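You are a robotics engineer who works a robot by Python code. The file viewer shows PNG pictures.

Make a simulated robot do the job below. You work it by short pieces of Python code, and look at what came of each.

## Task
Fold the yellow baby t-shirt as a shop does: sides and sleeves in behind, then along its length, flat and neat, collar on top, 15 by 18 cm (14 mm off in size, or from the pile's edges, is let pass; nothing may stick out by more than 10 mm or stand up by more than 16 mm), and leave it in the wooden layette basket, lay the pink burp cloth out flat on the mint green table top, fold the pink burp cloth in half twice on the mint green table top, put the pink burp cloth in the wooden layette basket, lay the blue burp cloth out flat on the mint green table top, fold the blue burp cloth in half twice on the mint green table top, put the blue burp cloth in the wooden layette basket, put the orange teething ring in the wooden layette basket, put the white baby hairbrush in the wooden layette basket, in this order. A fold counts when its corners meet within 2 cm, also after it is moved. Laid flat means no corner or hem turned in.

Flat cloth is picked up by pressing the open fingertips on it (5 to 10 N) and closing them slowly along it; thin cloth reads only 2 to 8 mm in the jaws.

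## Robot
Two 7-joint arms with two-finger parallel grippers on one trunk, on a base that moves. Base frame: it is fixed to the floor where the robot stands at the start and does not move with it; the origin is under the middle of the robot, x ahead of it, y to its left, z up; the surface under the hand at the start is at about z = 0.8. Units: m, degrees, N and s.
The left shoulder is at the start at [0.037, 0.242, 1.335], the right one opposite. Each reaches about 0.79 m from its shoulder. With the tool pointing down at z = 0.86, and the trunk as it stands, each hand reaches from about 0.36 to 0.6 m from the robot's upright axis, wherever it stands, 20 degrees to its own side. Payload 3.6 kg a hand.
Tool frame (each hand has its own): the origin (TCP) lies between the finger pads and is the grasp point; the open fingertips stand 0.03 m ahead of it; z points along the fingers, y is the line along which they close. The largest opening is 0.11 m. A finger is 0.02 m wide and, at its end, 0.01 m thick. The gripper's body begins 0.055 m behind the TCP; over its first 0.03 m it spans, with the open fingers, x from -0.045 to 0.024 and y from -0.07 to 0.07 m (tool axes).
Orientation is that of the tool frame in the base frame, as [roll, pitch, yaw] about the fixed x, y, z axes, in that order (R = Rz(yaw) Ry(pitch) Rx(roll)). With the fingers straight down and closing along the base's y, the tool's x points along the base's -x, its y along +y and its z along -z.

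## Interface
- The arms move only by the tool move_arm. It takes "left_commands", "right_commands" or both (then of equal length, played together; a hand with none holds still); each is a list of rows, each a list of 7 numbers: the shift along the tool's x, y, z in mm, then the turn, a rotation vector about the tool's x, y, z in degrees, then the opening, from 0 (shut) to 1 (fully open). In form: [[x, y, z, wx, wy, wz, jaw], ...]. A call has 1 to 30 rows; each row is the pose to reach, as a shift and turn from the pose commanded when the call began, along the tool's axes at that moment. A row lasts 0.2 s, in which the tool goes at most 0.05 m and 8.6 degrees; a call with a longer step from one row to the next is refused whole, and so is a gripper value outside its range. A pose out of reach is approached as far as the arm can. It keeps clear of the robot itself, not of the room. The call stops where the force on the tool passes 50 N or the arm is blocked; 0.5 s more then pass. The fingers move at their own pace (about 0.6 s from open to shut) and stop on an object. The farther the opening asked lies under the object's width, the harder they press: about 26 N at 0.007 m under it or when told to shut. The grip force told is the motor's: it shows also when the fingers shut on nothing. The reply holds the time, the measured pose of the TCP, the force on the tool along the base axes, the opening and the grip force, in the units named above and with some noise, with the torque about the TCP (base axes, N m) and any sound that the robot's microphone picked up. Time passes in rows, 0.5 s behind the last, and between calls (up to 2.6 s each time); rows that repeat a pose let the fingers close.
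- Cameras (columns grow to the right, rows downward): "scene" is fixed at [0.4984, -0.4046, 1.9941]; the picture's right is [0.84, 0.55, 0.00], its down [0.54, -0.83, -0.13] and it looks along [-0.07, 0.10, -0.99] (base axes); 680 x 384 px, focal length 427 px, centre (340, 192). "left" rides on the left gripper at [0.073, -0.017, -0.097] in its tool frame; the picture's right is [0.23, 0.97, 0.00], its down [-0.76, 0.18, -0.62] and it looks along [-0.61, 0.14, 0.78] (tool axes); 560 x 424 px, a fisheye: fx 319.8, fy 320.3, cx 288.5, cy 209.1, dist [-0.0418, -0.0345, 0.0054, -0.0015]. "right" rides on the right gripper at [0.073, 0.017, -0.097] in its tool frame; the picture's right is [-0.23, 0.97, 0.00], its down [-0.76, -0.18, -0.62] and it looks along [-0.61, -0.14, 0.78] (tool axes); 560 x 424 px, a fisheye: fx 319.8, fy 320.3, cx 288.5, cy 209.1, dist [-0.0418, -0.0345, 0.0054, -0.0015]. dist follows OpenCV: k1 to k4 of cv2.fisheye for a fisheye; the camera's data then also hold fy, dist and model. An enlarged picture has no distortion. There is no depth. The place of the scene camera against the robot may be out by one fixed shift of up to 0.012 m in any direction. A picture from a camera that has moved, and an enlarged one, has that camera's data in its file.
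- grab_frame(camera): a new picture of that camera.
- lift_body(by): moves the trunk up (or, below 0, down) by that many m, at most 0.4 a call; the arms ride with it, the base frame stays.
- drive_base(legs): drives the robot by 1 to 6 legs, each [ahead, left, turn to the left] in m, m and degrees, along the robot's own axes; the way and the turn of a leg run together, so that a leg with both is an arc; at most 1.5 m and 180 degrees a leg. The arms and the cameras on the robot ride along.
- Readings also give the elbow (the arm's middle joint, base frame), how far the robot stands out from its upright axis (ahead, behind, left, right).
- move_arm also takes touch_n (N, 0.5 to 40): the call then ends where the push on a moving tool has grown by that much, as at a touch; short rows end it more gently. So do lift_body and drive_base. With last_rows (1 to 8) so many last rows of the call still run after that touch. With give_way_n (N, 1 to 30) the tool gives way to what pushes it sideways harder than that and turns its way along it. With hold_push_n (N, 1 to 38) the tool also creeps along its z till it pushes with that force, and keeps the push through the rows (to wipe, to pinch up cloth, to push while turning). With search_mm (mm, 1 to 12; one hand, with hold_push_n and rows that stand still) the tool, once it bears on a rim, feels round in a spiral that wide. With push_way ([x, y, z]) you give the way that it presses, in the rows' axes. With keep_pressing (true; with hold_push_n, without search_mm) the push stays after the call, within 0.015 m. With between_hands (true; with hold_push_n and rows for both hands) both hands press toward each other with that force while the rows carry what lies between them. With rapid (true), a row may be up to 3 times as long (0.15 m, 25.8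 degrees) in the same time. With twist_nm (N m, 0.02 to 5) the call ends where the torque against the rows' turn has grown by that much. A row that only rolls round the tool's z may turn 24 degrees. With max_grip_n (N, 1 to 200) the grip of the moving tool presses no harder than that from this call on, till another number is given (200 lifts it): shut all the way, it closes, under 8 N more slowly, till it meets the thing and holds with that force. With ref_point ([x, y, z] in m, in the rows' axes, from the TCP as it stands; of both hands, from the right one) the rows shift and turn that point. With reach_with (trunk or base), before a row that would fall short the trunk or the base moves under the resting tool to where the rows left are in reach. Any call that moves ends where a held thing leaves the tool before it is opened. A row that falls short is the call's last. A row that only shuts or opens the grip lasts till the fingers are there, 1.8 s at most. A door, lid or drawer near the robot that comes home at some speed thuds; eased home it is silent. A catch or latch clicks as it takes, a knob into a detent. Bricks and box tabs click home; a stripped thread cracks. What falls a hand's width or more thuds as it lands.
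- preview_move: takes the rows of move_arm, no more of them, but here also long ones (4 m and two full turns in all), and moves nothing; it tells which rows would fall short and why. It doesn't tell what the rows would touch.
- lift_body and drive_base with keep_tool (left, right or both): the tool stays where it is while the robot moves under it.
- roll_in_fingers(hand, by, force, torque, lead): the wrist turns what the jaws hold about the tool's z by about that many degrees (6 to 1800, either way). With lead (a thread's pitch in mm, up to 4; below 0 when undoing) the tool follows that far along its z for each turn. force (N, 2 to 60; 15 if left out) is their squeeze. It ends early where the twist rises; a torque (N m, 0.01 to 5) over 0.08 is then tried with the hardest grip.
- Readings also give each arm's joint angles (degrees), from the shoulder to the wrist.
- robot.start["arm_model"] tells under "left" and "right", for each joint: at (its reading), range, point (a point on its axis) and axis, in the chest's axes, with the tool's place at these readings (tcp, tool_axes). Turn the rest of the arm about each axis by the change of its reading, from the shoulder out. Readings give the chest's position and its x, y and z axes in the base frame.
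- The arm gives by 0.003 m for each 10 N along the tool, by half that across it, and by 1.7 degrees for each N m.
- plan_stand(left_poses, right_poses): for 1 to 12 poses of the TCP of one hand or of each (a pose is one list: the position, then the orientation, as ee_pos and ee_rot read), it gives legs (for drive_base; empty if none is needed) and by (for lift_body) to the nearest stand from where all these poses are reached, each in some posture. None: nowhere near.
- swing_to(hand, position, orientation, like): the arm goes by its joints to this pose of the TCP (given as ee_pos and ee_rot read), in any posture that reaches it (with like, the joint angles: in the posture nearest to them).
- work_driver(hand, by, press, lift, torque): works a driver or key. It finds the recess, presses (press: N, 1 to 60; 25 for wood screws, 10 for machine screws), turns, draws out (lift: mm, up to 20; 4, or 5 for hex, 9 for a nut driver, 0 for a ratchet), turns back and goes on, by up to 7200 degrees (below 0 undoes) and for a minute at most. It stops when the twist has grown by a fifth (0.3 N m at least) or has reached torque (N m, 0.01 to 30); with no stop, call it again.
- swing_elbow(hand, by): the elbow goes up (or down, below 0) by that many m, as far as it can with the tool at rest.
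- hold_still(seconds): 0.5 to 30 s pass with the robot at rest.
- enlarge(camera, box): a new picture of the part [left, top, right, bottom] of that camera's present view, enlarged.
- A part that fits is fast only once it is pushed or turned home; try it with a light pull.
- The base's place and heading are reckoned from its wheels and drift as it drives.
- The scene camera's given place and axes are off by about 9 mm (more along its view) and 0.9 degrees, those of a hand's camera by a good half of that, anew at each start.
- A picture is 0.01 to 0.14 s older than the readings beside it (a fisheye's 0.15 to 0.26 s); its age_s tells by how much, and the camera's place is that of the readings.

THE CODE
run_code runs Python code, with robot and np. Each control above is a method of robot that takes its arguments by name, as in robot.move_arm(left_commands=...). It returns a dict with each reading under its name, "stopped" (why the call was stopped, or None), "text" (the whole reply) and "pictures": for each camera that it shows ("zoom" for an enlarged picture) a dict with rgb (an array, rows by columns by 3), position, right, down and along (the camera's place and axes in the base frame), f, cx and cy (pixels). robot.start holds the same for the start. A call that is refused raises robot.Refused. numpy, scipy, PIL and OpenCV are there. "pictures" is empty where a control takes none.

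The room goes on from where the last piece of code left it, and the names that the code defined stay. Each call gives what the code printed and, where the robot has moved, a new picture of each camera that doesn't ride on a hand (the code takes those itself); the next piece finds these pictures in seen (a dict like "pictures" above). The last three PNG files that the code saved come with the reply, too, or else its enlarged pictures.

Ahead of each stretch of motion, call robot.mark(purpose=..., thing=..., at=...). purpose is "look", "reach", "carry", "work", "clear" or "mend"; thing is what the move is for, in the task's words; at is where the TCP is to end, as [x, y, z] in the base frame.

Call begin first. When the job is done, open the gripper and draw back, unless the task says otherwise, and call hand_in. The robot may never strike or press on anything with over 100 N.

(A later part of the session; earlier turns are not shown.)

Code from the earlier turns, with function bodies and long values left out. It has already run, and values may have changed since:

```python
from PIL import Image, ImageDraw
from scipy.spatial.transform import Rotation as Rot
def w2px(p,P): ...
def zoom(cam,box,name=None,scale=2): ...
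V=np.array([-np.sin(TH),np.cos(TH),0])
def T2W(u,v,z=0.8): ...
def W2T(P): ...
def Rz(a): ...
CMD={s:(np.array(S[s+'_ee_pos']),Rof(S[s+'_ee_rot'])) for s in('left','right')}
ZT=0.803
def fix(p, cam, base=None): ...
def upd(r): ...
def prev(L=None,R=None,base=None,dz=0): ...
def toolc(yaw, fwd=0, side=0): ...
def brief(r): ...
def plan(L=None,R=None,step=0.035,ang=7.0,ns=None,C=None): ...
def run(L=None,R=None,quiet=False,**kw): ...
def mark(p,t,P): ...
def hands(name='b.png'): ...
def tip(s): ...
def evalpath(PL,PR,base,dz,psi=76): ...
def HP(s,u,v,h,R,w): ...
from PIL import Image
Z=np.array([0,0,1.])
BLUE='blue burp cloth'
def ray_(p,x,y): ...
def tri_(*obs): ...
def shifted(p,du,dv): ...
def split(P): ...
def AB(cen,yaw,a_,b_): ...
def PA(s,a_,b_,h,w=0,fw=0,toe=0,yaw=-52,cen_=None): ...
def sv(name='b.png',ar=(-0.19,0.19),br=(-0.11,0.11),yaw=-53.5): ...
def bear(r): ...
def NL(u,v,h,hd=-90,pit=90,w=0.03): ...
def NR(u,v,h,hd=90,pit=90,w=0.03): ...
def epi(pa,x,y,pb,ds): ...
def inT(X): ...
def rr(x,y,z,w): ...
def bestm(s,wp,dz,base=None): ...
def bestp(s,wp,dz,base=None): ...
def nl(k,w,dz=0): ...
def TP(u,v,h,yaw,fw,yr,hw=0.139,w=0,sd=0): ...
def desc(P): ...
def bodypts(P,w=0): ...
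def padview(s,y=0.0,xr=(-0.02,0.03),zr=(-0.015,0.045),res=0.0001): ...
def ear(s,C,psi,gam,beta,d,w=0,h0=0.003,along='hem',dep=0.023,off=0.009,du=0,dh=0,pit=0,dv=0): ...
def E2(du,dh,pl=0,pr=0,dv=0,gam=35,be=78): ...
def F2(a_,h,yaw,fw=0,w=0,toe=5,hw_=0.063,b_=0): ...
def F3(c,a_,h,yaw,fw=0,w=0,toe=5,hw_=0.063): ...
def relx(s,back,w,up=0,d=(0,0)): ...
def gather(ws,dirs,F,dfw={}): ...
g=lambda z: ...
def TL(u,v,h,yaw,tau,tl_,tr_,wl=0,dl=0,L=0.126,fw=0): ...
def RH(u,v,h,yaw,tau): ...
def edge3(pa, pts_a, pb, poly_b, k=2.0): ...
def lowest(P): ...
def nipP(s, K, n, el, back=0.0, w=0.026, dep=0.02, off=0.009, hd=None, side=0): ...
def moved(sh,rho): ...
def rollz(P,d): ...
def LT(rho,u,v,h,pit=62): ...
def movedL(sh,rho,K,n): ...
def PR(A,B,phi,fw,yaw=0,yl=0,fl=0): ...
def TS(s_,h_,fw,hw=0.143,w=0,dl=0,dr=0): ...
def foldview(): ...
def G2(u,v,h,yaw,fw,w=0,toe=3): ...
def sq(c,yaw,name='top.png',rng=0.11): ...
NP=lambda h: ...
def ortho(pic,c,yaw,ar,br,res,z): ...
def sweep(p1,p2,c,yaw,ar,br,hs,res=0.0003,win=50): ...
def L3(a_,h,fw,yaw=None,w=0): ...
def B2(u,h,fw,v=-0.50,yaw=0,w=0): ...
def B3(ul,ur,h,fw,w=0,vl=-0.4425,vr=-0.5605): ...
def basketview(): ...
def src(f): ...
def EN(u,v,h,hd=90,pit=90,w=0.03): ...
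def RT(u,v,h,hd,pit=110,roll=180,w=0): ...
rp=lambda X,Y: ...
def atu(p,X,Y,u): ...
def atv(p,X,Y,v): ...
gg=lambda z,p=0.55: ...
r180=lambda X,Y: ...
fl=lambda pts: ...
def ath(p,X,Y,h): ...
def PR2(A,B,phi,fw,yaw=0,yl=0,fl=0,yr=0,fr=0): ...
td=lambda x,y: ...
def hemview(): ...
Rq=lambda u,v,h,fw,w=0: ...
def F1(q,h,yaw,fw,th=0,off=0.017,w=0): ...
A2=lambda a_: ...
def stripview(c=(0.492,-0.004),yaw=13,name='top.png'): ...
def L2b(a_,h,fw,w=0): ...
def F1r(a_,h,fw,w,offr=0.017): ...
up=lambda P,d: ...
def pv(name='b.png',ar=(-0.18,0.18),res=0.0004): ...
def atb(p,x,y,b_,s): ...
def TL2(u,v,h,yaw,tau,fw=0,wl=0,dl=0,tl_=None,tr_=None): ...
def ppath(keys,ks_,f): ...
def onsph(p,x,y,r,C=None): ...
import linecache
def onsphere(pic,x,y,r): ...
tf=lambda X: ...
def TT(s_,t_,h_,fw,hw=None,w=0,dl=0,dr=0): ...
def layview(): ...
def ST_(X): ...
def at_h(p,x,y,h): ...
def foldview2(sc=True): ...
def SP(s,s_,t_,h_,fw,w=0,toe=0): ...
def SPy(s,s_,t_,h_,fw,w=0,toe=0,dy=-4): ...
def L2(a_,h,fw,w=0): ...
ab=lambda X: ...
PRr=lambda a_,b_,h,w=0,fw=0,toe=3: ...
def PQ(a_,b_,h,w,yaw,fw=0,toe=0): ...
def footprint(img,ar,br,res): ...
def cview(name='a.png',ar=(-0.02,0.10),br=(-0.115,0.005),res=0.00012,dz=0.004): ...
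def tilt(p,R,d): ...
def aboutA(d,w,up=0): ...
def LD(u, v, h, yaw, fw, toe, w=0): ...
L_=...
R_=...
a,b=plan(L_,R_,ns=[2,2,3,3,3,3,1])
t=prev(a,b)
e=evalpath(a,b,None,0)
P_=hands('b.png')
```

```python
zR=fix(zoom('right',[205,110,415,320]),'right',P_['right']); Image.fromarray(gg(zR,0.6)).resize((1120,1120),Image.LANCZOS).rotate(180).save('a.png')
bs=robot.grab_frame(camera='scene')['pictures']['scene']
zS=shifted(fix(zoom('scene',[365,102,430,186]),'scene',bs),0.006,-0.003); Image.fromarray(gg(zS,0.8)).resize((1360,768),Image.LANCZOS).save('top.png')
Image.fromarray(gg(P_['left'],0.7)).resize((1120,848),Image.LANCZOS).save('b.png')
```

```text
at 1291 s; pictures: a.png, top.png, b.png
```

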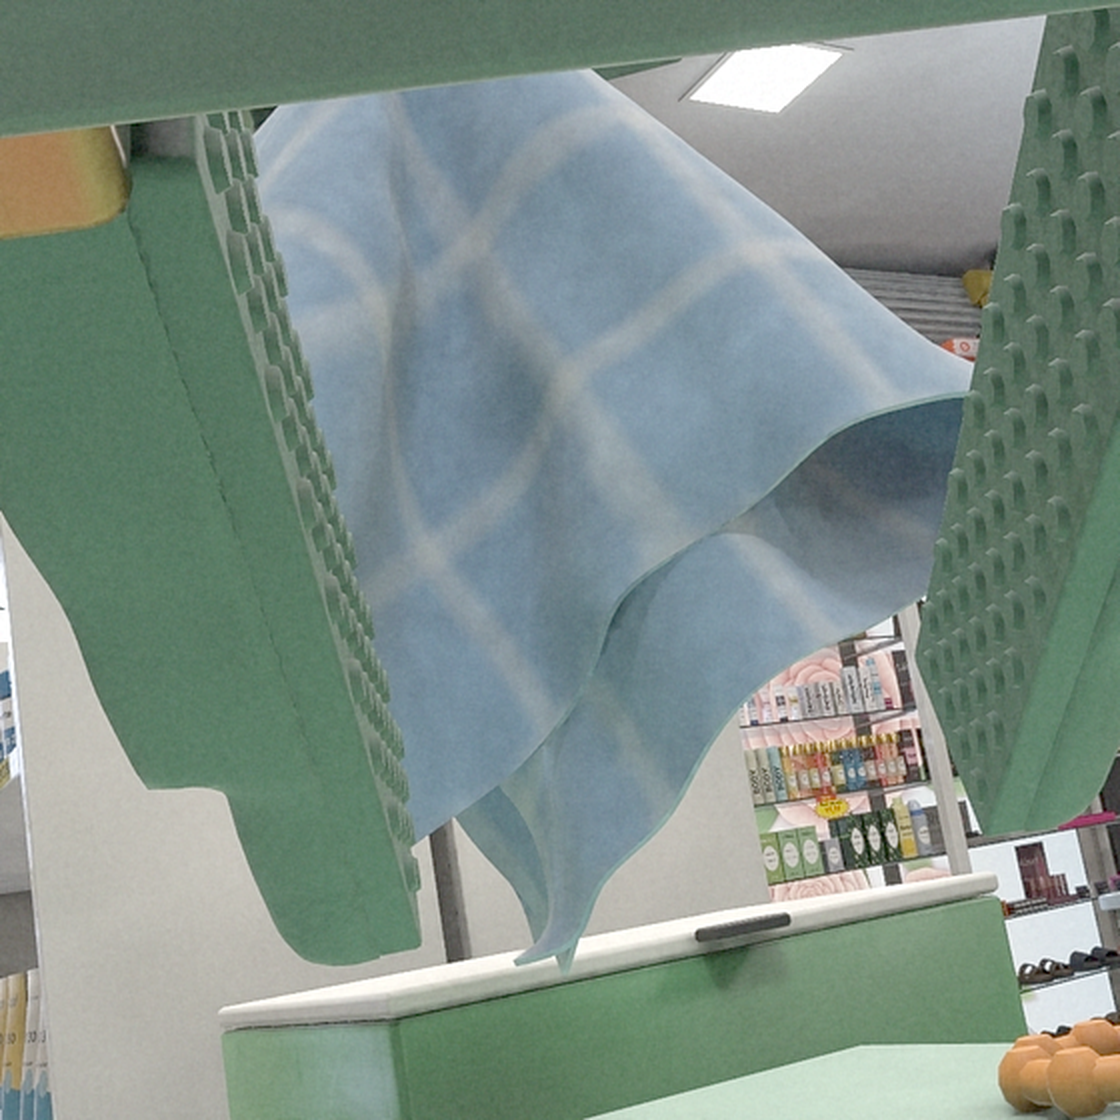

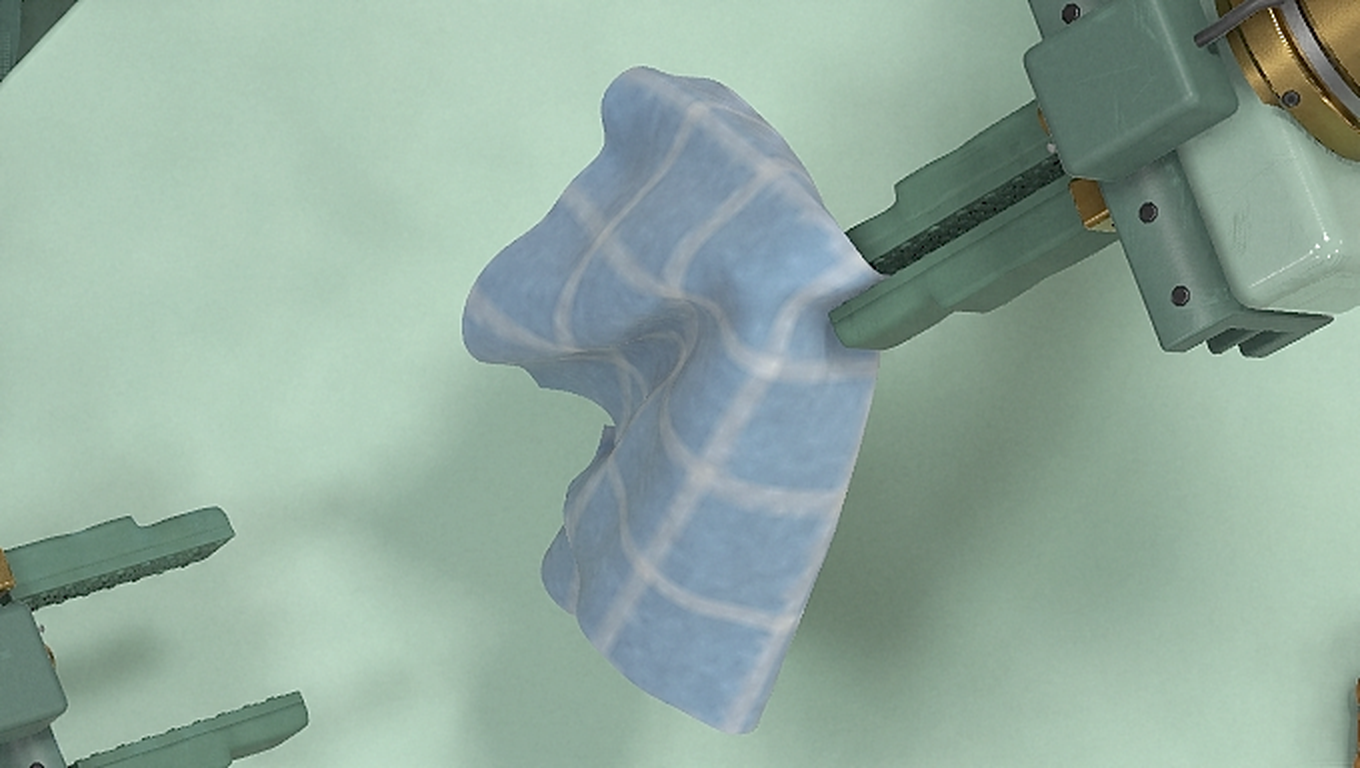

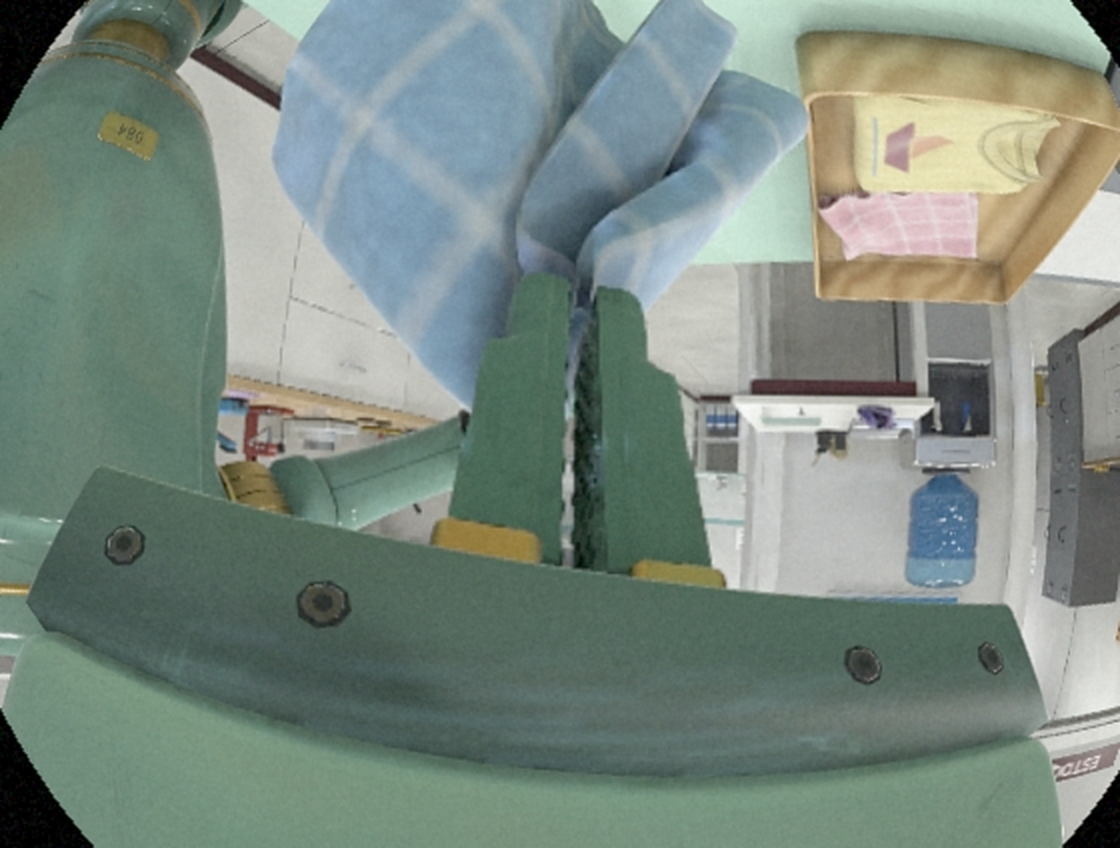

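```python
print('s1',tri_((zR,*r180(552,728)),(zS,567/2,518/2)),'s2',tri_((zR,*r180(672,552)),(zS,600/2,657/2)),'s3',tri_((zR,*r180(897,402)),(zS,733/2,728/2)))
print(edge3(zR,fl([(420,840),(480,800),(552,735)]),zS,[(603,428),(596,452),(568,490),(563,525),(574,545),(578,615),(600,657)]))
o,d=ray_(zS,603/2,428/2)
for k in np.arange(1.09,1.19,0.01):
    X=o+d*k; print(np.round(W2T(X)-[0,0,ZT],3),np.round(1120-w2px(zR,X[None])[0]*2),round(float(np.linalg.norm(W2T(X)-[0,0,ZT]-tip('left'))),3))
print('fi tip ray',[np.round(W2T(o_+d_*k)-[0,0,ZT],3) for o_,d_ in [ray_(zR,*r180(515,962))] for k in(0.22,0.24,0.26)])
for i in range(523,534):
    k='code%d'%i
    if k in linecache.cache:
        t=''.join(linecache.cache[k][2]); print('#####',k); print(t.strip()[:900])
print(src(RH)); print(src(RT)); print(src(PR2))
```

```text
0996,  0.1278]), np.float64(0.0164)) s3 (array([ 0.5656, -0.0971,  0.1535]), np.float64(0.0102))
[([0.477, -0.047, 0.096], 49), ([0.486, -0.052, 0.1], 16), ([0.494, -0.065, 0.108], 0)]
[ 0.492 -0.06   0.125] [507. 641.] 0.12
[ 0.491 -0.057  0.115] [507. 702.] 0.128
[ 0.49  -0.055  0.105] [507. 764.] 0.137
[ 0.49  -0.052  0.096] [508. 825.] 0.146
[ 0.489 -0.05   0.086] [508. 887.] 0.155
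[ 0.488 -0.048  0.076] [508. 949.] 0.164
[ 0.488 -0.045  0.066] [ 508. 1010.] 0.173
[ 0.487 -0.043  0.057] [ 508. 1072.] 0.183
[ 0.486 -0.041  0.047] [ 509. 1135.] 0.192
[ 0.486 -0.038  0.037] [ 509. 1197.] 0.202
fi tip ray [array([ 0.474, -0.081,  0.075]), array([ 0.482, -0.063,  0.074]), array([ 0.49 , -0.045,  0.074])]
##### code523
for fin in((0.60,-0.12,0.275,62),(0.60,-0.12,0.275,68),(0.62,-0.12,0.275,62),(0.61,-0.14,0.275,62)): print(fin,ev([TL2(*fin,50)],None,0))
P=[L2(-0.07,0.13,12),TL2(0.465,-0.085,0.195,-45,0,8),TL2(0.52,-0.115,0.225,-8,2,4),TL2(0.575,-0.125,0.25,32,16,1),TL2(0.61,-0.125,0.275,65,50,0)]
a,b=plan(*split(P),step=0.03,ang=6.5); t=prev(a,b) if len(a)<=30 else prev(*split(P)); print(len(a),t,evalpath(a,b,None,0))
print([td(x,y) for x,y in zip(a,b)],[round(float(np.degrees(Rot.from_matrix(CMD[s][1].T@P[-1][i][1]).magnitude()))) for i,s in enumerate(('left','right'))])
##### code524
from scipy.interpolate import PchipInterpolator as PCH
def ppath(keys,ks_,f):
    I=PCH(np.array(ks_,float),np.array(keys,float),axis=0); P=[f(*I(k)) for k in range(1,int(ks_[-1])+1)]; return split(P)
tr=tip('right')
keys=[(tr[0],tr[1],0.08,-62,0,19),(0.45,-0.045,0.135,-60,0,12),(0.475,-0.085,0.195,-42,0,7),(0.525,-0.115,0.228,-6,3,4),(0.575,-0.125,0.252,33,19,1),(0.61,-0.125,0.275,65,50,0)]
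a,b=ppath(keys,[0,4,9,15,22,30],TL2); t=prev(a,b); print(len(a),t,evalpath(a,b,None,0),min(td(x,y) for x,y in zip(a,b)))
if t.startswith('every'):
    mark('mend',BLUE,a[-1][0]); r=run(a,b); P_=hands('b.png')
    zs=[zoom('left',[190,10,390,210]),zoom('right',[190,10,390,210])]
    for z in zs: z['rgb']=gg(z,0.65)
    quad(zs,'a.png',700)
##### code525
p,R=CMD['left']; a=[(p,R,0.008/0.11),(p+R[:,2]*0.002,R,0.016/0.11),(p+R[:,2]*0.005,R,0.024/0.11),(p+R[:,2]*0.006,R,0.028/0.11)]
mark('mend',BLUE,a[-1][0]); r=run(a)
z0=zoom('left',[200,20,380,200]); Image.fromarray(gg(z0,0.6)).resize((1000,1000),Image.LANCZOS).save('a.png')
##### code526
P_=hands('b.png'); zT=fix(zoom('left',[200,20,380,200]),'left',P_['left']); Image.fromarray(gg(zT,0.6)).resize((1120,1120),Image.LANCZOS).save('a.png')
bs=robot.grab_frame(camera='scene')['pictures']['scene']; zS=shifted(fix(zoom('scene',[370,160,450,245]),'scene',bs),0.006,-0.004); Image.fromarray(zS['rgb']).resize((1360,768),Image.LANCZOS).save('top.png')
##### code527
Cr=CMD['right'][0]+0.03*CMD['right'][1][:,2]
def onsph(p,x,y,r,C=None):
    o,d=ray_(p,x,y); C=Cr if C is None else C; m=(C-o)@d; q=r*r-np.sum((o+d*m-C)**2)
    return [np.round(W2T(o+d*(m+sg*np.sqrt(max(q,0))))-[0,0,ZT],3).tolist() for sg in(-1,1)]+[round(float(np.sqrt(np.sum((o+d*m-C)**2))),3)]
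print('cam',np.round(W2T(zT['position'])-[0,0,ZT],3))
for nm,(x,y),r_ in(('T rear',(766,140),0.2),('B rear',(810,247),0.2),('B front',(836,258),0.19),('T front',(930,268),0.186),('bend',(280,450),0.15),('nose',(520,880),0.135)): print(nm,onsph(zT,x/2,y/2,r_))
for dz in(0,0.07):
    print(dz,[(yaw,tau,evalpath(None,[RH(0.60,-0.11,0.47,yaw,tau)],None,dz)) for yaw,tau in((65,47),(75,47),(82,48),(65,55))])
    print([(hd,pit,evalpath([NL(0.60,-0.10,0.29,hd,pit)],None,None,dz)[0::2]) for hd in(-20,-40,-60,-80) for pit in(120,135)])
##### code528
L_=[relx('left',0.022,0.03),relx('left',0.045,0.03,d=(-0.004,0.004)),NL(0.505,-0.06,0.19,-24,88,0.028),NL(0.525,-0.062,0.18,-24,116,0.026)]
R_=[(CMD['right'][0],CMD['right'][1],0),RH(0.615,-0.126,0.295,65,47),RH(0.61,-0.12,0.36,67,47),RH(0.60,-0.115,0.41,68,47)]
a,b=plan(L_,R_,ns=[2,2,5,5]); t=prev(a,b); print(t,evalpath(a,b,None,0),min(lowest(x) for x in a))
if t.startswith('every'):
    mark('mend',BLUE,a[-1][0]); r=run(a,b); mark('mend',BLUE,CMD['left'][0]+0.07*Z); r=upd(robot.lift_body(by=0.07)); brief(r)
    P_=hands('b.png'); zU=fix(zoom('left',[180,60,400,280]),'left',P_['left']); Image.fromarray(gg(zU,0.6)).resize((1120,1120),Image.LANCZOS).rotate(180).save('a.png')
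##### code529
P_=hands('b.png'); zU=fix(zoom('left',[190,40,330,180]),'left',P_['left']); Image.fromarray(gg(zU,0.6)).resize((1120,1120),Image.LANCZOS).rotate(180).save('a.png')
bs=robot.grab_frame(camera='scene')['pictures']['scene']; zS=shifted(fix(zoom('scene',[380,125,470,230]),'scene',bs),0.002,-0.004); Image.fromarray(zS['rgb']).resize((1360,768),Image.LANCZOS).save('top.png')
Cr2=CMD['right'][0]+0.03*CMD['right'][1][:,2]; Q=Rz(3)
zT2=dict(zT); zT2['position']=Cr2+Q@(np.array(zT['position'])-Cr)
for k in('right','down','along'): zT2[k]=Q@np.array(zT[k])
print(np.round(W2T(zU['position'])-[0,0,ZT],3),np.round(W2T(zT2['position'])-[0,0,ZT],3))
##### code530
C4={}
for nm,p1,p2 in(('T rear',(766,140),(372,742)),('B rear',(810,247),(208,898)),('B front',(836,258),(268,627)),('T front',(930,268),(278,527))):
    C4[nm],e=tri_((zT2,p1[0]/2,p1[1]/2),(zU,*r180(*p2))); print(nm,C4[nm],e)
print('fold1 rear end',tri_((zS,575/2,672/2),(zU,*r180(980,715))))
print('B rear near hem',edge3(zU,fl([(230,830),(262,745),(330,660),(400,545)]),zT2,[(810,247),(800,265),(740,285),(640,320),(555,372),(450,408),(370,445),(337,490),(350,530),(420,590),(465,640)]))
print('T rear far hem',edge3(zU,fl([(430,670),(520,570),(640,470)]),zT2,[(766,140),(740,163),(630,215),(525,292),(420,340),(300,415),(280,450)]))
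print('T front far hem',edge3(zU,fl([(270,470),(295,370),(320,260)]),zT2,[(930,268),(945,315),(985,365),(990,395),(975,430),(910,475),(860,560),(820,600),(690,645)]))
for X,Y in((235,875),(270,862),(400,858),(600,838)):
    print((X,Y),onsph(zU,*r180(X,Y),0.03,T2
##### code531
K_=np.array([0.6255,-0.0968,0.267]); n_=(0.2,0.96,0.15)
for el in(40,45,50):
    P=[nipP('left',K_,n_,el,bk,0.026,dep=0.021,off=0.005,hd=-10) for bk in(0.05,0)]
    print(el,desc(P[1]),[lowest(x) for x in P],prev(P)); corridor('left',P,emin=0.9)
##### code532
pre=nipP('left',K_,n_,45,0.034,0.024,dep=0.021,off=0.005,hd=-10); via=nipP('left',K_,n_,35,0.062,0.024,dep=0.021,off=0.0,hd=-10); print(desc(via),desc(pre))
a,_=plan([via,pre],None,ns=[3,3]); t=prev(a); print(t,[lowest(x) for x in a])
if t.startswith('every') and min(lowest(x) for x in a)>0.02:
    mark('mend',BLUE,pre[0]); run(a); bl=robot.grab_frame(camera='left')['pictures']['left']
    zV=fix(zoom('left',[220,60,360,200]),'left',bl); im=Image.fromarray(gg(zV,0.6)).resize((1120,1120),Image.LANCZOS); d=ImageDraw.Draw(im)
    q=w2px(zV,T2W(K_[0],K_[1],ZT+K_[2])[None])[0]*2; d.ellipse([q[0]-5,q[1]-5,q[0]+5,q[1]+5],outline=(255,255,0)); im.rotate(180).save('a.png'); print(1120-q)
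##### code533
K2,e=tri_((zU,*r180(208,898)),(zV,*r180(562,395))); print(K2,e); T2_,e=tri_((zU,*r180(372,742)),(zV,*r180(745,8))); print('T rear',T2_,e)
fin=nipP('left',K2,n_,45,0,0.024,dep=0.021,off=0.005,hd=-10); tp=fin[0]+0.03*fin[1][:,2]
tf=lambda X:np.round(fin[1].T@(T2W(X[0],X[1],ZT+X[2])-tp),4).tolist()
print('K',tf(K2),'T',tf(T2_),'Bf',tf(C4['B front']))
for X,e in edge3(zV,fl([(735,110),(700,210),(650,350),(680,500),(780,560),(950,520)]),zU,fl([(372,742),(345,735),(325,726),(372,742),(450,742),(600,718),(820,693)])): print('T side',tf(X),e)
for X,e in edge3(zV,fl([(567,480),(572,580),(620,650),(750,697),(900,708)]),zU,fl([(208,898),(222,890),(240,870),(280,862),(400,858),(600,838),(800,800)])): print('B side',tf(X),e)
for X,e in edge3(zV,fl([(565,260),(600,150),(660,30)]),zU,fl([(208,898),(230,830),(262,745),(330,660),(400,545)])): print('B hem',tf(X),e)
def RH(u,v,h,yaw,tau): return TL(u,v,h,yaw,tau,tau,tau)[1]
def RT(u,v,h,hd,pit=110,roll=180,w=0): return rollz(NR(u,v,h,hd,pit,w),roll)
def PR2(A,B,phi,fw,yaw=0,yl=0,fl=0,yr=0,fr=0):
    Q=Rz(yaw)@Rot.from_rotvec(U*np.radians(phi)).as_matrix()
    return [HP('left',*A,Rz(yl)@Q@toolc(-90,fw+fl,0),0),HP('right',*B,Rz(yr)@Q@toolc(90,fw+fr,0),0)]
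at 1291 s; pictures: none, as the robot has not moved
```

```python
for pa,pb in(((897,402),(600,657)),((672,552),(570,510)),((552,728),(618,432)),((515,962),(603,428))):
    print(pa,tri_((zR,*r180(*pa)),(zS,pb[0]/2,pb[1]/2)))
print(edge3(zR,fl([(420,840),(480,800),(552,735),(605,620)]),zS,[(540,385),(575,392),(605,405),(618,425),(610,450),(575,495),(565,530)]))
for pb in((540,385),(525,366),(463,320)):
    o,d=ray_(zS,pb[0]/2,pb[1]/2); print(pb)
    for k in np.arange(1.03,1.15,0.02):
        X=o+d*k; print(np.round(W2T(X)-[0,0,ZT],3),np.round(1120-w2px(zR,X[None])[0]*2),round(float(np.linalg.norm(W2T(X)-[0,0,ZT]-tip('left'))),3))
z_=zoom('scene',[365,130,400,160],'top.png',1.8)
```

```text
(897, 402) (array([ 0.5353, -0.113 ,  0.1458]), np.float64(0.0014))
(672, 552) (array([ 0.5041, -0.0865,  0.1311]), np.float64(0.004))
(552, 728) (array([ 0.4966, -0.0552,  0.1103]), np.float64(0.0024))
(515, 962) (array([ 0.4887, -0.0474,  0.0739]), np.float64(0.0006))
[([0.475, -0.051, 0.095], 1), ([0.487, -0.049, 0.101], 0), ([0.496, -0.061, 0.108], 0), ([0.499, -0.08, 0.123], 0)]
(540, 385)
[ 0.476 -0.077  0.184] [398. 255.] 0.087
[ 0.474 -0.072  0.164] [396. 383.] 0.098
[ 0.472 -0.067  0.145] [394. 512.] 0.112
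[ 0.471 -0.063  0.125] [392. 641.] 0.127
[ 0.469 -0.058  0.106] [390. 771.] 0.144
[ 0.467 -0.053  0.087] [388. 901.] 0.161
(525, 366)
[ 0.47  -0.076  0.184] [358. 251.] 0.09
[ 0.468 -0.071  0.165] [355. 380.] 0.101
[ 0.466 -0.066  0.146] [352. 510.] 0.114
[ 0.464 -0.062  0.126] [349. 640.] 0.13
[ 0.462 -0.057  0.107] [346. 772.] 0.146
[ 0.461 -0.052  0.088] [343. 904.] 0.163
(463, 320)
[ 0.45  -0.078  0.186] [230. 226.] 0.104
[ 0.447 -0.073  0.167] [224. 362.] 0.114
[ 0.445 -0.069  0.147] [218. 498.] 0.126
[ 0.443 -0.064  0.128] [212. 636.] 0.14
[ 0.441 -0.059  0.109] [205. 776.] 0.156
[ 0.439 -0.055  0.089] [199. 916.] 0.172
at 1291 s; pictures: top.png
```

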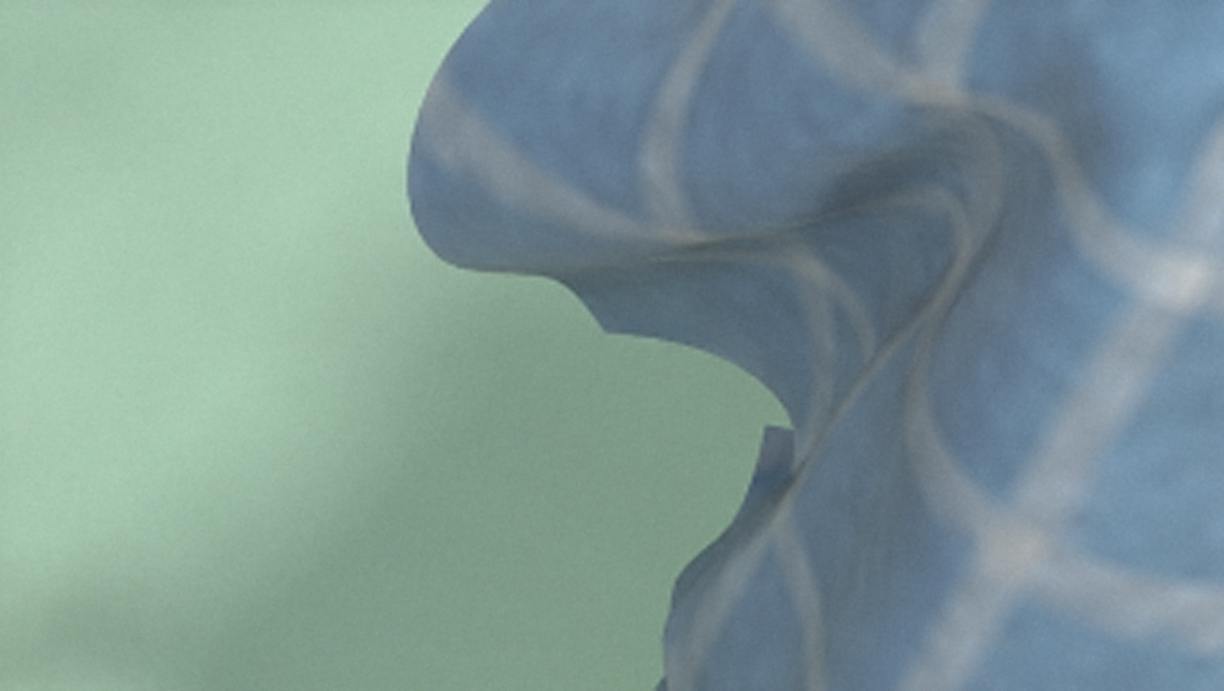

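```python
tl0=tip('left'); RL0=CMD['left'][1]; K0=np.array([0.468,-0.055,0.092])
def moved(t,rho):
    Q=Rz(rho); R=Q@RL0; t=np.array(t); return (T2W(t[0],t[1],ZT+t[2])-0.03*R[:,2],R,0),t+Q@(K0-tl0)
for t_ in((0.62,-0.02,0.385),(0.60,-0.04,0.385),(0.63,0.0,0.385)):
  for rho in(0,10,20):
    Pl,K_=moved(t_,rho); hd=22+rho; n_=(-np.sin(np.radians(hd)),np.cos(np.radians(hd)),0)
    P=[nipP('right',K_,n_,22,bk,0.026,dep=0.021,off=0.005,hd=hd) for bk in(0.08,0)]
    print(t_,rho,np.round(K_,3),evalpath([Pl],None,None,0.07),evalpath(None,P,None,0.07),evalpath([Pl]*2,P,None,0.07)[1],min(lowest(x) for x in P))
```

```text
(0.62, -0.02, 0.385) 0 [ 0.561 -0.047  0.242] (-99, 0, 0, 0) (37, 9, 97, np.float64(0.109)) 0 0.072
(0.62, -0.02, 0.385) 10 [ 0.567 -0.057  0.242] (-99, 0, 0, 0) (37, 9, 96, np.float64(0.15)) 0 0.072
(0.62, -0.02, 0.385) 20 [ 0.574 -0.066  0.242] (17, 9, 41, np.float64(0.36)) (15, 9, 93, np.float64(0.199)) 0.114 0.072
(0.6, -0.04, 0.385) 0 [ 0.541 -0.067  0.242] (-99, 0, 0, 0) (32, 9, 103, np.float64(0.096)) 0 0.072
(0.6, -0.04, 0.385) 10 [ 0.547 -0.077  0.242] (10, 9, 33, np.float64(0.352)) (32, 9, 102, np.float64(0.14)) 0.114 0.072
(0.6, -0.04, 0.385) 20 [ 0.554 -0.086  0.242] (20, 9, 52, np.float64(0.337)) (14, 9, 99, np.float64(0.191)) 0.114 0.072
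(0.63, 0.0, 0.385) 0 [ 0.571 -0.027  0.242] (-99, 0, 0, 0) (40, 9, 92, np.float64(0.114)) 0 0.072
(0.63, 0.0, 0.385) 10 [ 0.577 -0.037  0.242] (-99, 0, 0, 0) (38, 9, 92, np.float64(0.152)) 0 0.072
(0.63, 0.0, 0.385) 20 [ 0.584 -0.046  0.242] (14, 9, 34, np.float64(0.375)) (17, 9, 89, np.float64(0.2)) 0.114 0.072
at 1291 s; pictures: none, as the robot has not moved
```

```python
mark('mend',BLUE,CMD['left'][0]+0.07*Z); r=upd(robot.lift_body(by=0.07)); brief(r)
Pl,K_=moved((0.57,-0.02,0.385),12); hd=34; n_=(-np.sin(np.radians(hd)),np.cos(np.radians(hd)),0)
pre=nipP('right',K_,n_,22,0.075,0.028,dep=0.021,off=0.005,hd=hd); print(K_,desc(pre))
Lm=moved((0.55,-0.024,0.35),6)[0]
a,b=plan([Lm,Pl],[NR(0.46,-0.135,0.18,50,88,0.036),pre],ns=[5,5]); t=prev(a,b); e=evalpath(a,b,None,0); print(t,e,min(lowest(x) for x in b))
if t.startswith('every') and e[1]>0.02:
    mark('mend',BLUE,pre[0]); run(a,b)
```

```text
t 1292.6 stopped: None
 left: tip uvh [ 0.5278 -0.0277  0.3038] F [0.2, 0.5, -0.2] w 0.0042 g 5.5 q [  84   19  -54   66  149 -119  -33] elbow [0.36 0.26 1.16]
 right: tip uvh [ 0.4566 -0.1627  0.1556] F [-2.1, -0.6, 2.9] w 0.0458 g 0.0 q [ 46  59 -60 120  89 -32 -14] elbow [ 0.18 -0.56  1.08]
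 base [-0.005 -0.062] 0.1 chest z 1.2154
[ 0.5181 -0.0588  0.2425] (array([ 0.475 , -0.0878,  0.2269]), array([ 0.31,  0.21, -0.93]), array([0.77, 0.52, 0.37]))
every row is in reach (12, np.float64(0.174), 55, np.float64(0.116)) 0.074
t 1295.4 stopped: None
 left: tip uvh [ 0.5684 -0.0207  0.3865] F [0.3, 0.2, -0.3] w 0.0042 g 5.3 q [  95   17  -54   56  148 -118  -25] elbow [0.37 0.25 1.22]
 right: tip uvh [ 0.4726 -0.0881  0.2287] F [-3.9, -0.7, 2.1] w 0.0269 g 0.0 q [  5  15 -33 114  28  10 -23] elbow [ 0.07 -0.37  0.91]
 base [-0.005 -0.062] 0.1 chest z 1.2155
  ["left joints allow a turn about the tool's z of: [180.0, -210.0]", "right joints allow a turn about the tool's z of: [240.0, -230.0]"]
at 1296 s; pictures: scene
```

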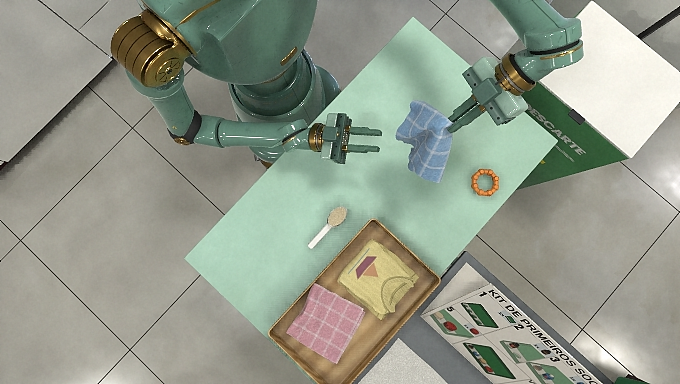

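```python
P_=hands('b.png'); zR=fix(zoom('right',[200,60,380,240]),'right',P_['right']); im=Image.fromarray(gg(zR,0.6)).resize((1120,1120),Image.LANCZOS); d=ImageDraw.Draw(im)
q=w2px(zR,T2W(K_[0],K_[1],ZT+K_[2])[None])[0]*2; d.ellipse([q[0]-5,q[1]-5,q[0]+5,q[1]+5],outline=(255,255,0)); im.rotate(180).save('a.png'); print(1120-q)
bs=robot.grab_frame(camera='scene')['pictures']['scene']
zS=shifted(fix(zoom('scene',[375,105,455,195]),'scene',bs),0.003,-0.003); Image.fromarray(gg(zS,0.8)).resize((1360,768),Image.LANCZOS).save('top.png'); print(w2px(zS,T2W(K_[0],K_[1],ZT+K_[2])[None])[0]*2)
```

```text
[593.5712 769.4241]
[595.2793 347.1591]
at 1297 s; pictures: b.png, a.png, top.png
```

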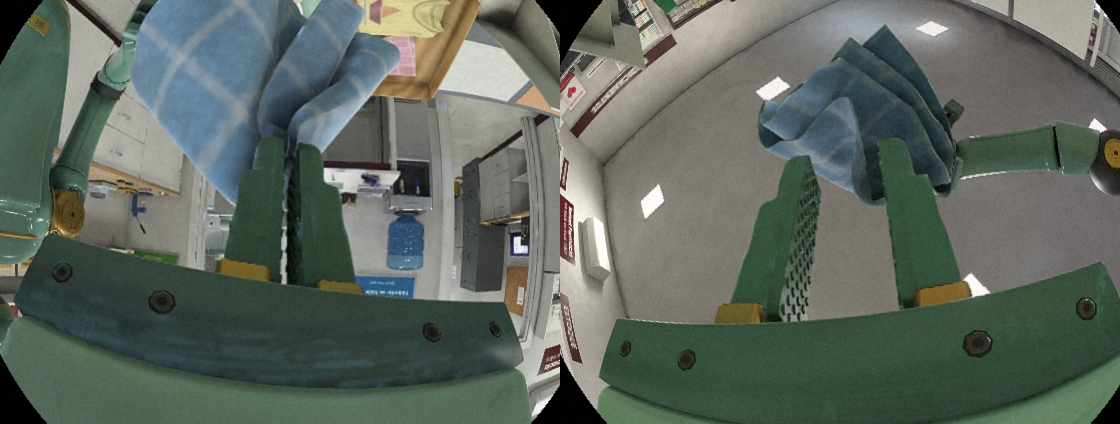

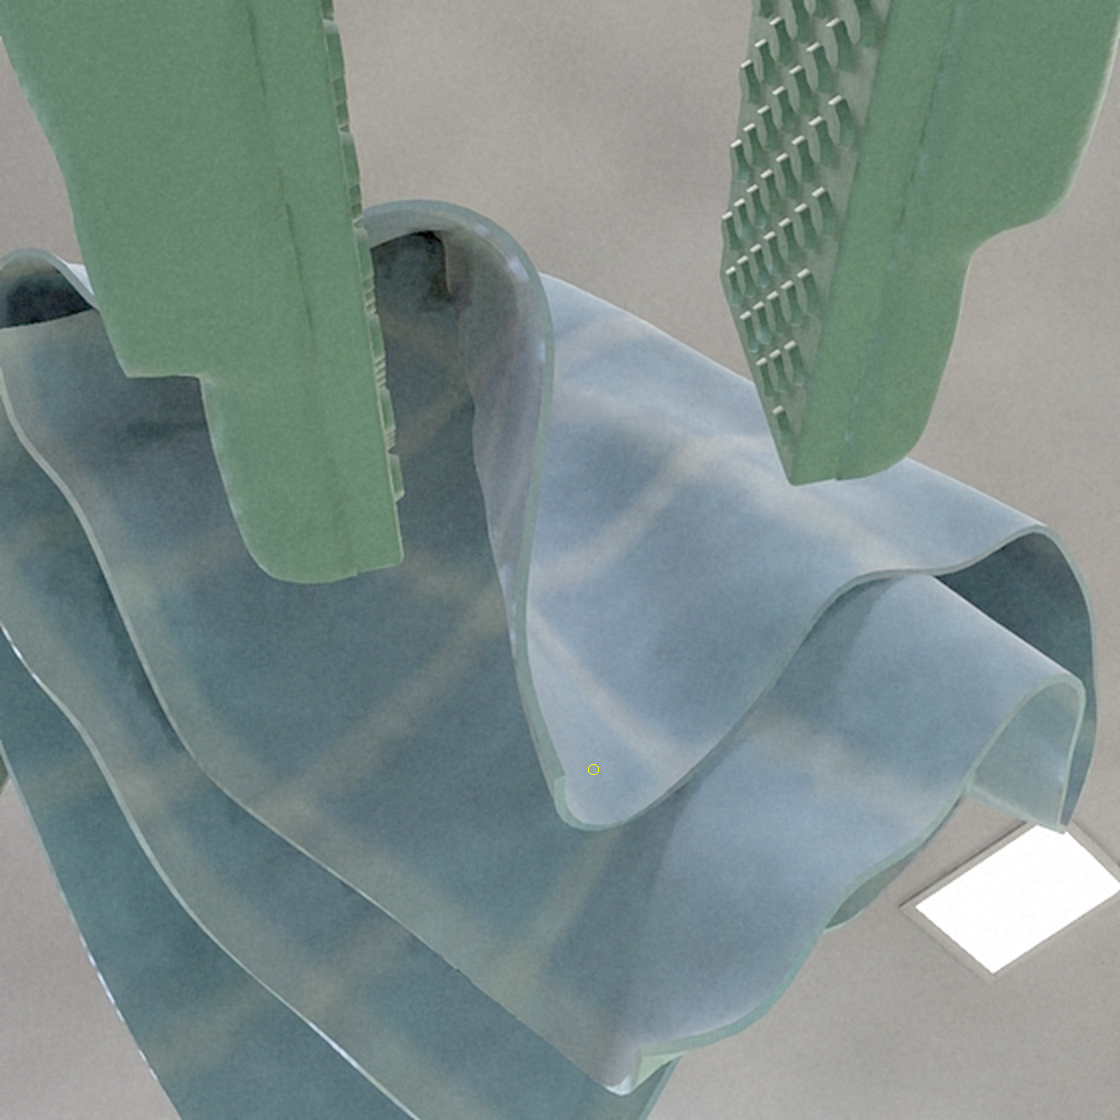

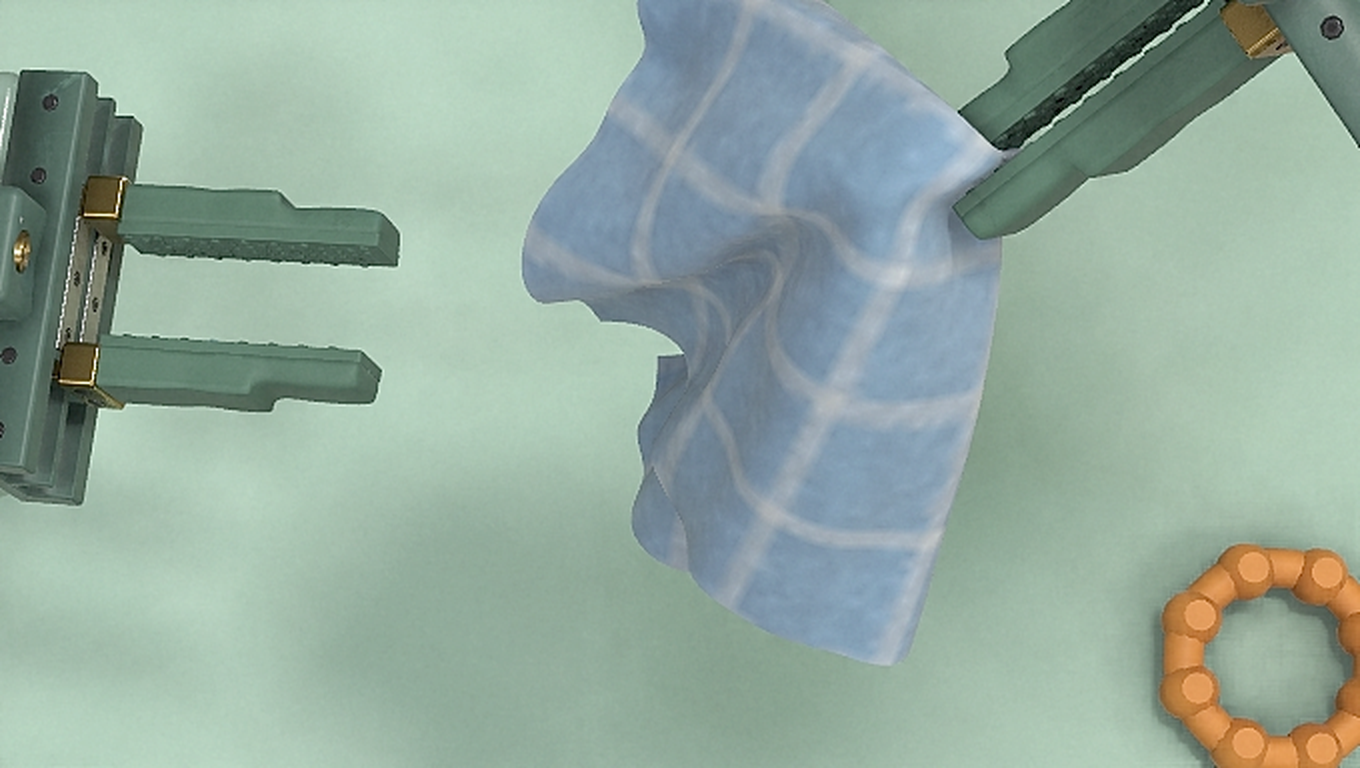

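```python
K1,e=tri_((zR,*r180(560,778)),(zS,600/2,321/2)); print(K1,e)
p,R=CMD['right']; tp=p+0.03*R[:,2]; tf=lambda X:np.round(R.T@(T2W(X[0],X[1],ZT+X[2])-tp),4).tolist()
print('K',tf(K1))
for X,e in edge3(zR,fl([(565,810),(590,828),(630,818),(680,785),(740,715)]),zS,[(600,321),(630,322),(660,332),(682,350),(690,375),(680,400),(660,440)]): print('end hem',X,tf(X),e)
for X,e in edge3(zR,fl([(540,730),(520,640),(527,540),(545,400),(530,265)]),zS,[(600,321),(590,308),(578,300),(545,302),(528,292),(522,260)]): print('side hem',X,tf(X),e)
X,e=tri_((zR,*r180(640,1055)),(zS,658/2,356/2)); print('fi tip',X,tf(X),e)
```

```text
[ 0.5155 -0.0543  0.2433] 0.0017
K [0.0071, 0.0039, 0.056]
end hem [0.531, -0.047, 0.253] [0.0045, 0.0013, 0.0753] 0
end hem [0.536, -0.047, 0.253] [0.0061, -0.0015, 0.0791] 0
end hem [0.54, -0.05, 0.255] [0.0049, -0.0062, 0.0814] 0
end hem [0.543, -0.056, 0.257] [0.0027, -0.0129, 0.0813] 0
end hem [0.546, -0.065, 0.263] [-0.0038, -0.022, 0.0812] 1
side hem [0.515, -0.055, 0.249] [0.0015, 0.0036, 0.0574] 5
side hem [0.513, -0.057, 0.259] [-0.0088, 0.0031, 0.0586] 1
side hem [0.514, -0.061, 0.273] [-0.0223, -0.0008, 0.0626] 0
side hem [0.516, -0.068, 0.296] [-0.0444, -0.0078, 0.0692] 0
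side hem [0.512, -0.073, 0.317] [-0.0662, -0.0097, 0.0714] 0
fi tip [ 0.5325 -0.0459  0.2244] [0.0317, 0.0014, 0.0662] 0.0019
at 1297 s; pictures: none, as the robot has not moved
```

```python
fin=(p+R@np.array([0.0015,0.002,0.0765]),R,0.02/0.11)
_,b=plan(None,[fin],ns=[4]); t=prev(None,b); print(t)
if t.startswith('every'):
    mark('mend',BLUE,fin[0]); run(None,b); br=robot.grab_frame(camera='right')['pictures']['right']
    zE=fix(zoom('right',[218,80,358,220]),'right',br); Image.fromarray(gg(zE,0.6)).resize((1120,1120),Image.LANCZOS).rotate(180).save('a.png')
    bs=robot.grab_frame(camera='scene')['pictures']['scene']
    zF=shifted(fix(zoom('scene',[390,125,430,165]),'scene',bs),0.003,-0.003); Image.fromarray(gg(zF,0.8)).resize((1360,768),Image.LANCZOS).save('top.png')
```

```text
every row is in reach
t 1298.1 stopped: None
 left: tip uvh [ 0.5683 -0.0203  0.3864] F [0.4, 0.6, -0.3] w 0.0042 g 5.5 q [  95   17  -54   56  148 -118  -25] elbow [0.37 0.25 1.22]
 right: tip uvh [ 0.5311 -0.0456  0.2564] F [-3.9, -0.7, 1.6] w 0.0199 g 0.1 q [ 16   6 -33 105  29   4 -22] elbow [ 0.13 -0.32  0.91]
 base [-0.005 -0.062] 0.1 chest z 1.2155
  ["right joints allow a turn about the tool's z of: [240.0, -250.0]"]
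at 1299 s; pictures: scene, a.png, top.png
```

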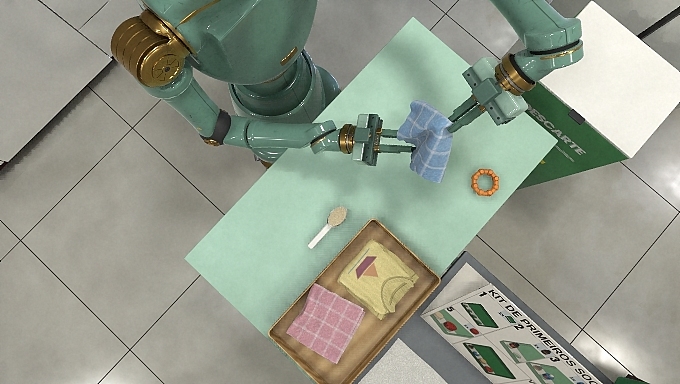

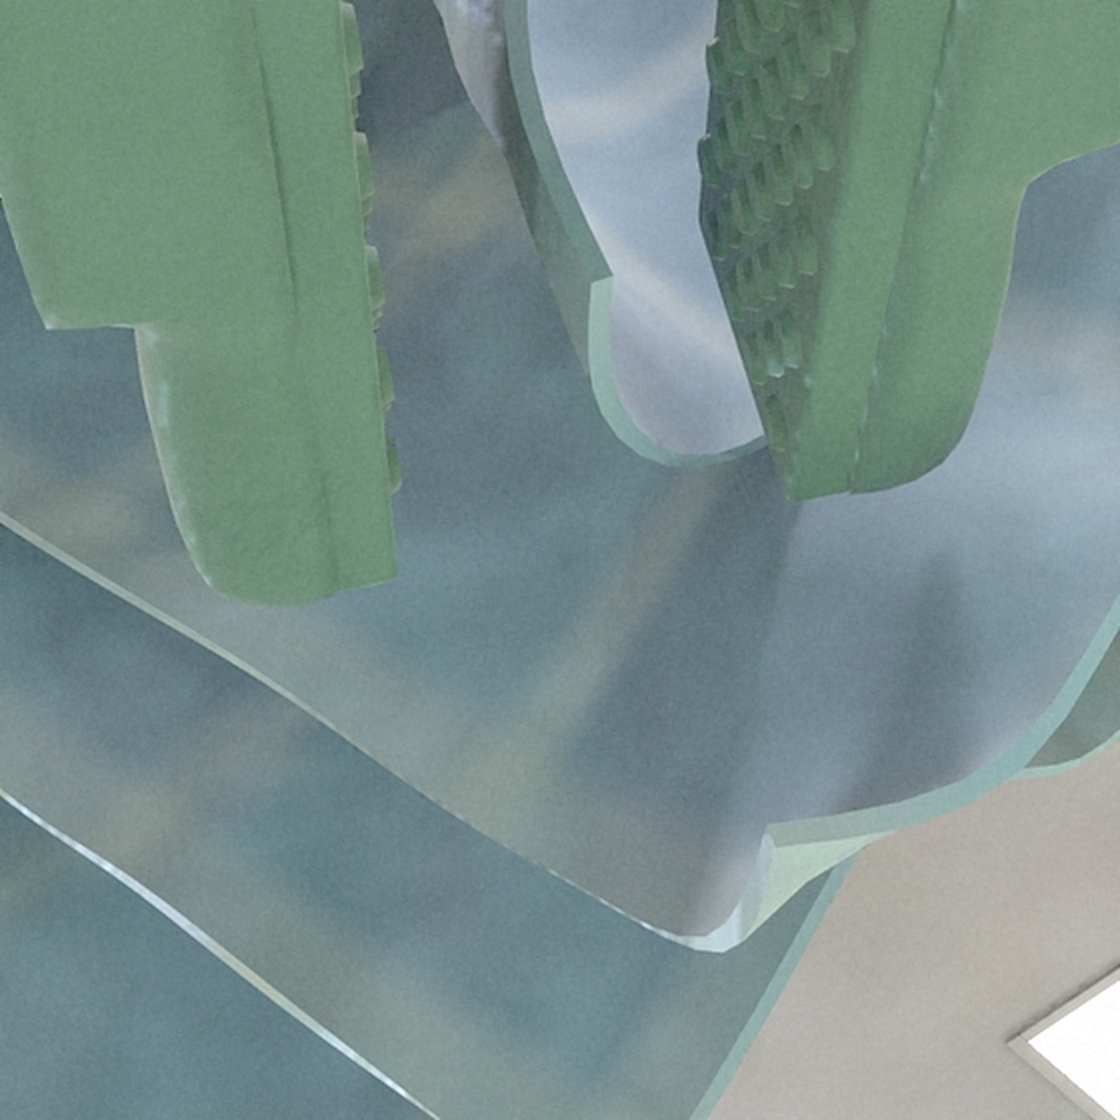

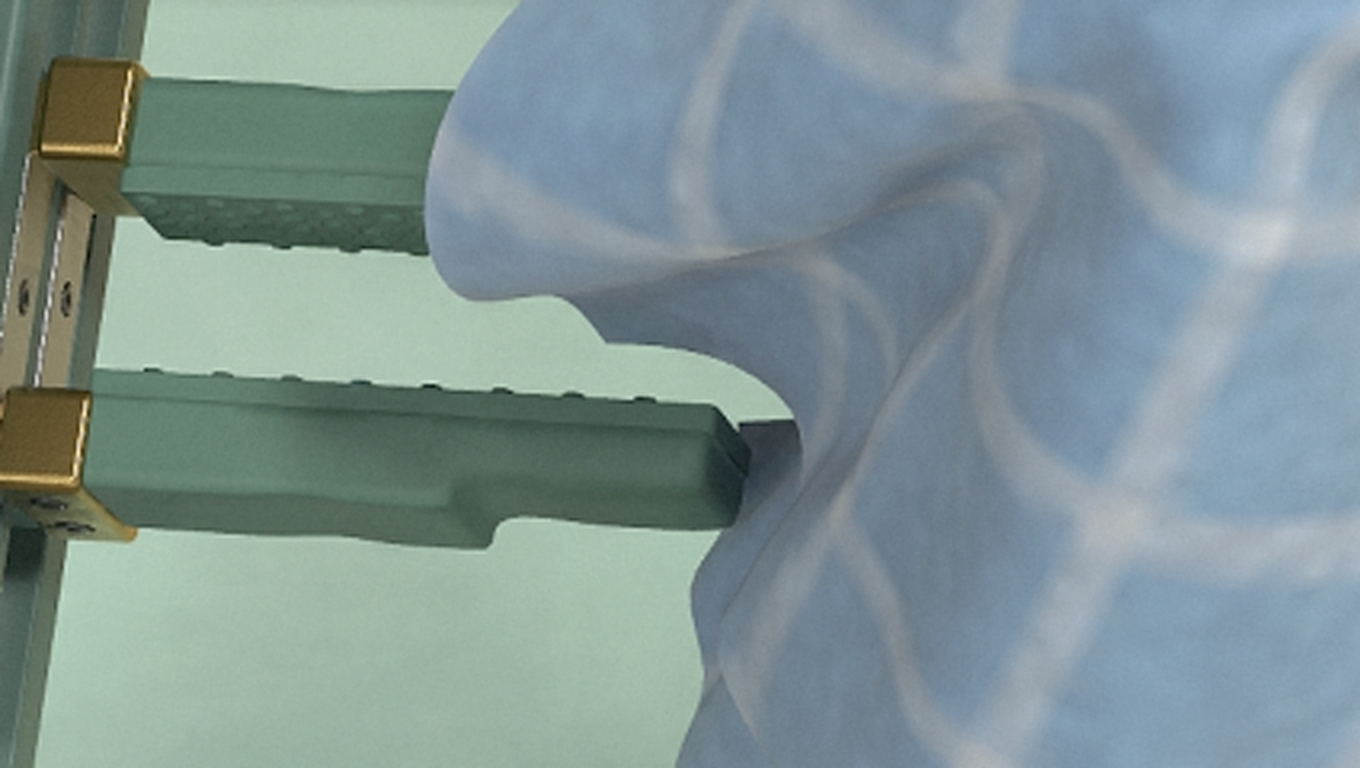

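```python
p,R=CMD['right']; tp=p+0.03*R[:,2]
Ka=tri_((zE,*r180(600,280)),(zF,606/2,343/2)); Kb=tri_((zE,*r180(600,280)),(zR,*r180(560,778))); print(tf(Ka[0]),Ka[1],tf(Kb[0]),Kb[1])
print('finger check (outer lower tip corner)',tf(tri_((zE,*r180(792,500)),(zF,712/2,404/2))[0]))
Kt=np.array(tf(Ka[0])); dz_=np.clip(0.021+Kt[2],0,0.006); dx_=np.clip(Kt[0]-0.005,-0.004,0.002); print(dz_,dx_)
p2=p+R[:,2]*dz_+R[:,0]*dx_-R[:,1]*0.002
run(None,[(p2,R,0.02/0.11),(p2,R,0.012/0.11),(p2,R,0),(p2,R,0)]); br=robot.grab_frame(camera='right')['pictures']['right']
zG=fix(zoom('right',[218,80,358,220]),'right',br); Image.fromarray(gg(zG,0.6)).resize((1120,1120),Image.LANCZOS).rotate(180).save('a.png')
```

```text
[0.0047, 0.0004, -0.0199] 0.0022 [0.0063, -0.0007, -0.0218] 0.0007
finger check (outer lower tip corner) [0.0132, -0.0062, -0.0091]
0.0011000000000000003 -0.0002999999999999999
t 1300.1 stopped: None
 left: tip uvh [ 0.5684 -0.0204  0.3864] F [0.3, 0.3, -0.5] w 0.0042 g 4.9 q [  95   17  -54   56  148 -118  -25] elbow [0.37 0.25 1.22]
 right: tip uvh [ 0.5328 -0.0475  0.2567] F [-4.0, -0.7, 1.8] w 0.0019 g 26.4 q [ 16   6 -33 105  30   4 -21] elbow [ 0.13 -0.32  0.91]
 base [-0.005 -0.062] 0.1 chest z 1.2155
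  ["right joints allow a turn about the tool's z of: [240.0, -250.0]"]
at 1300 s; pictures: scene, a.png
```

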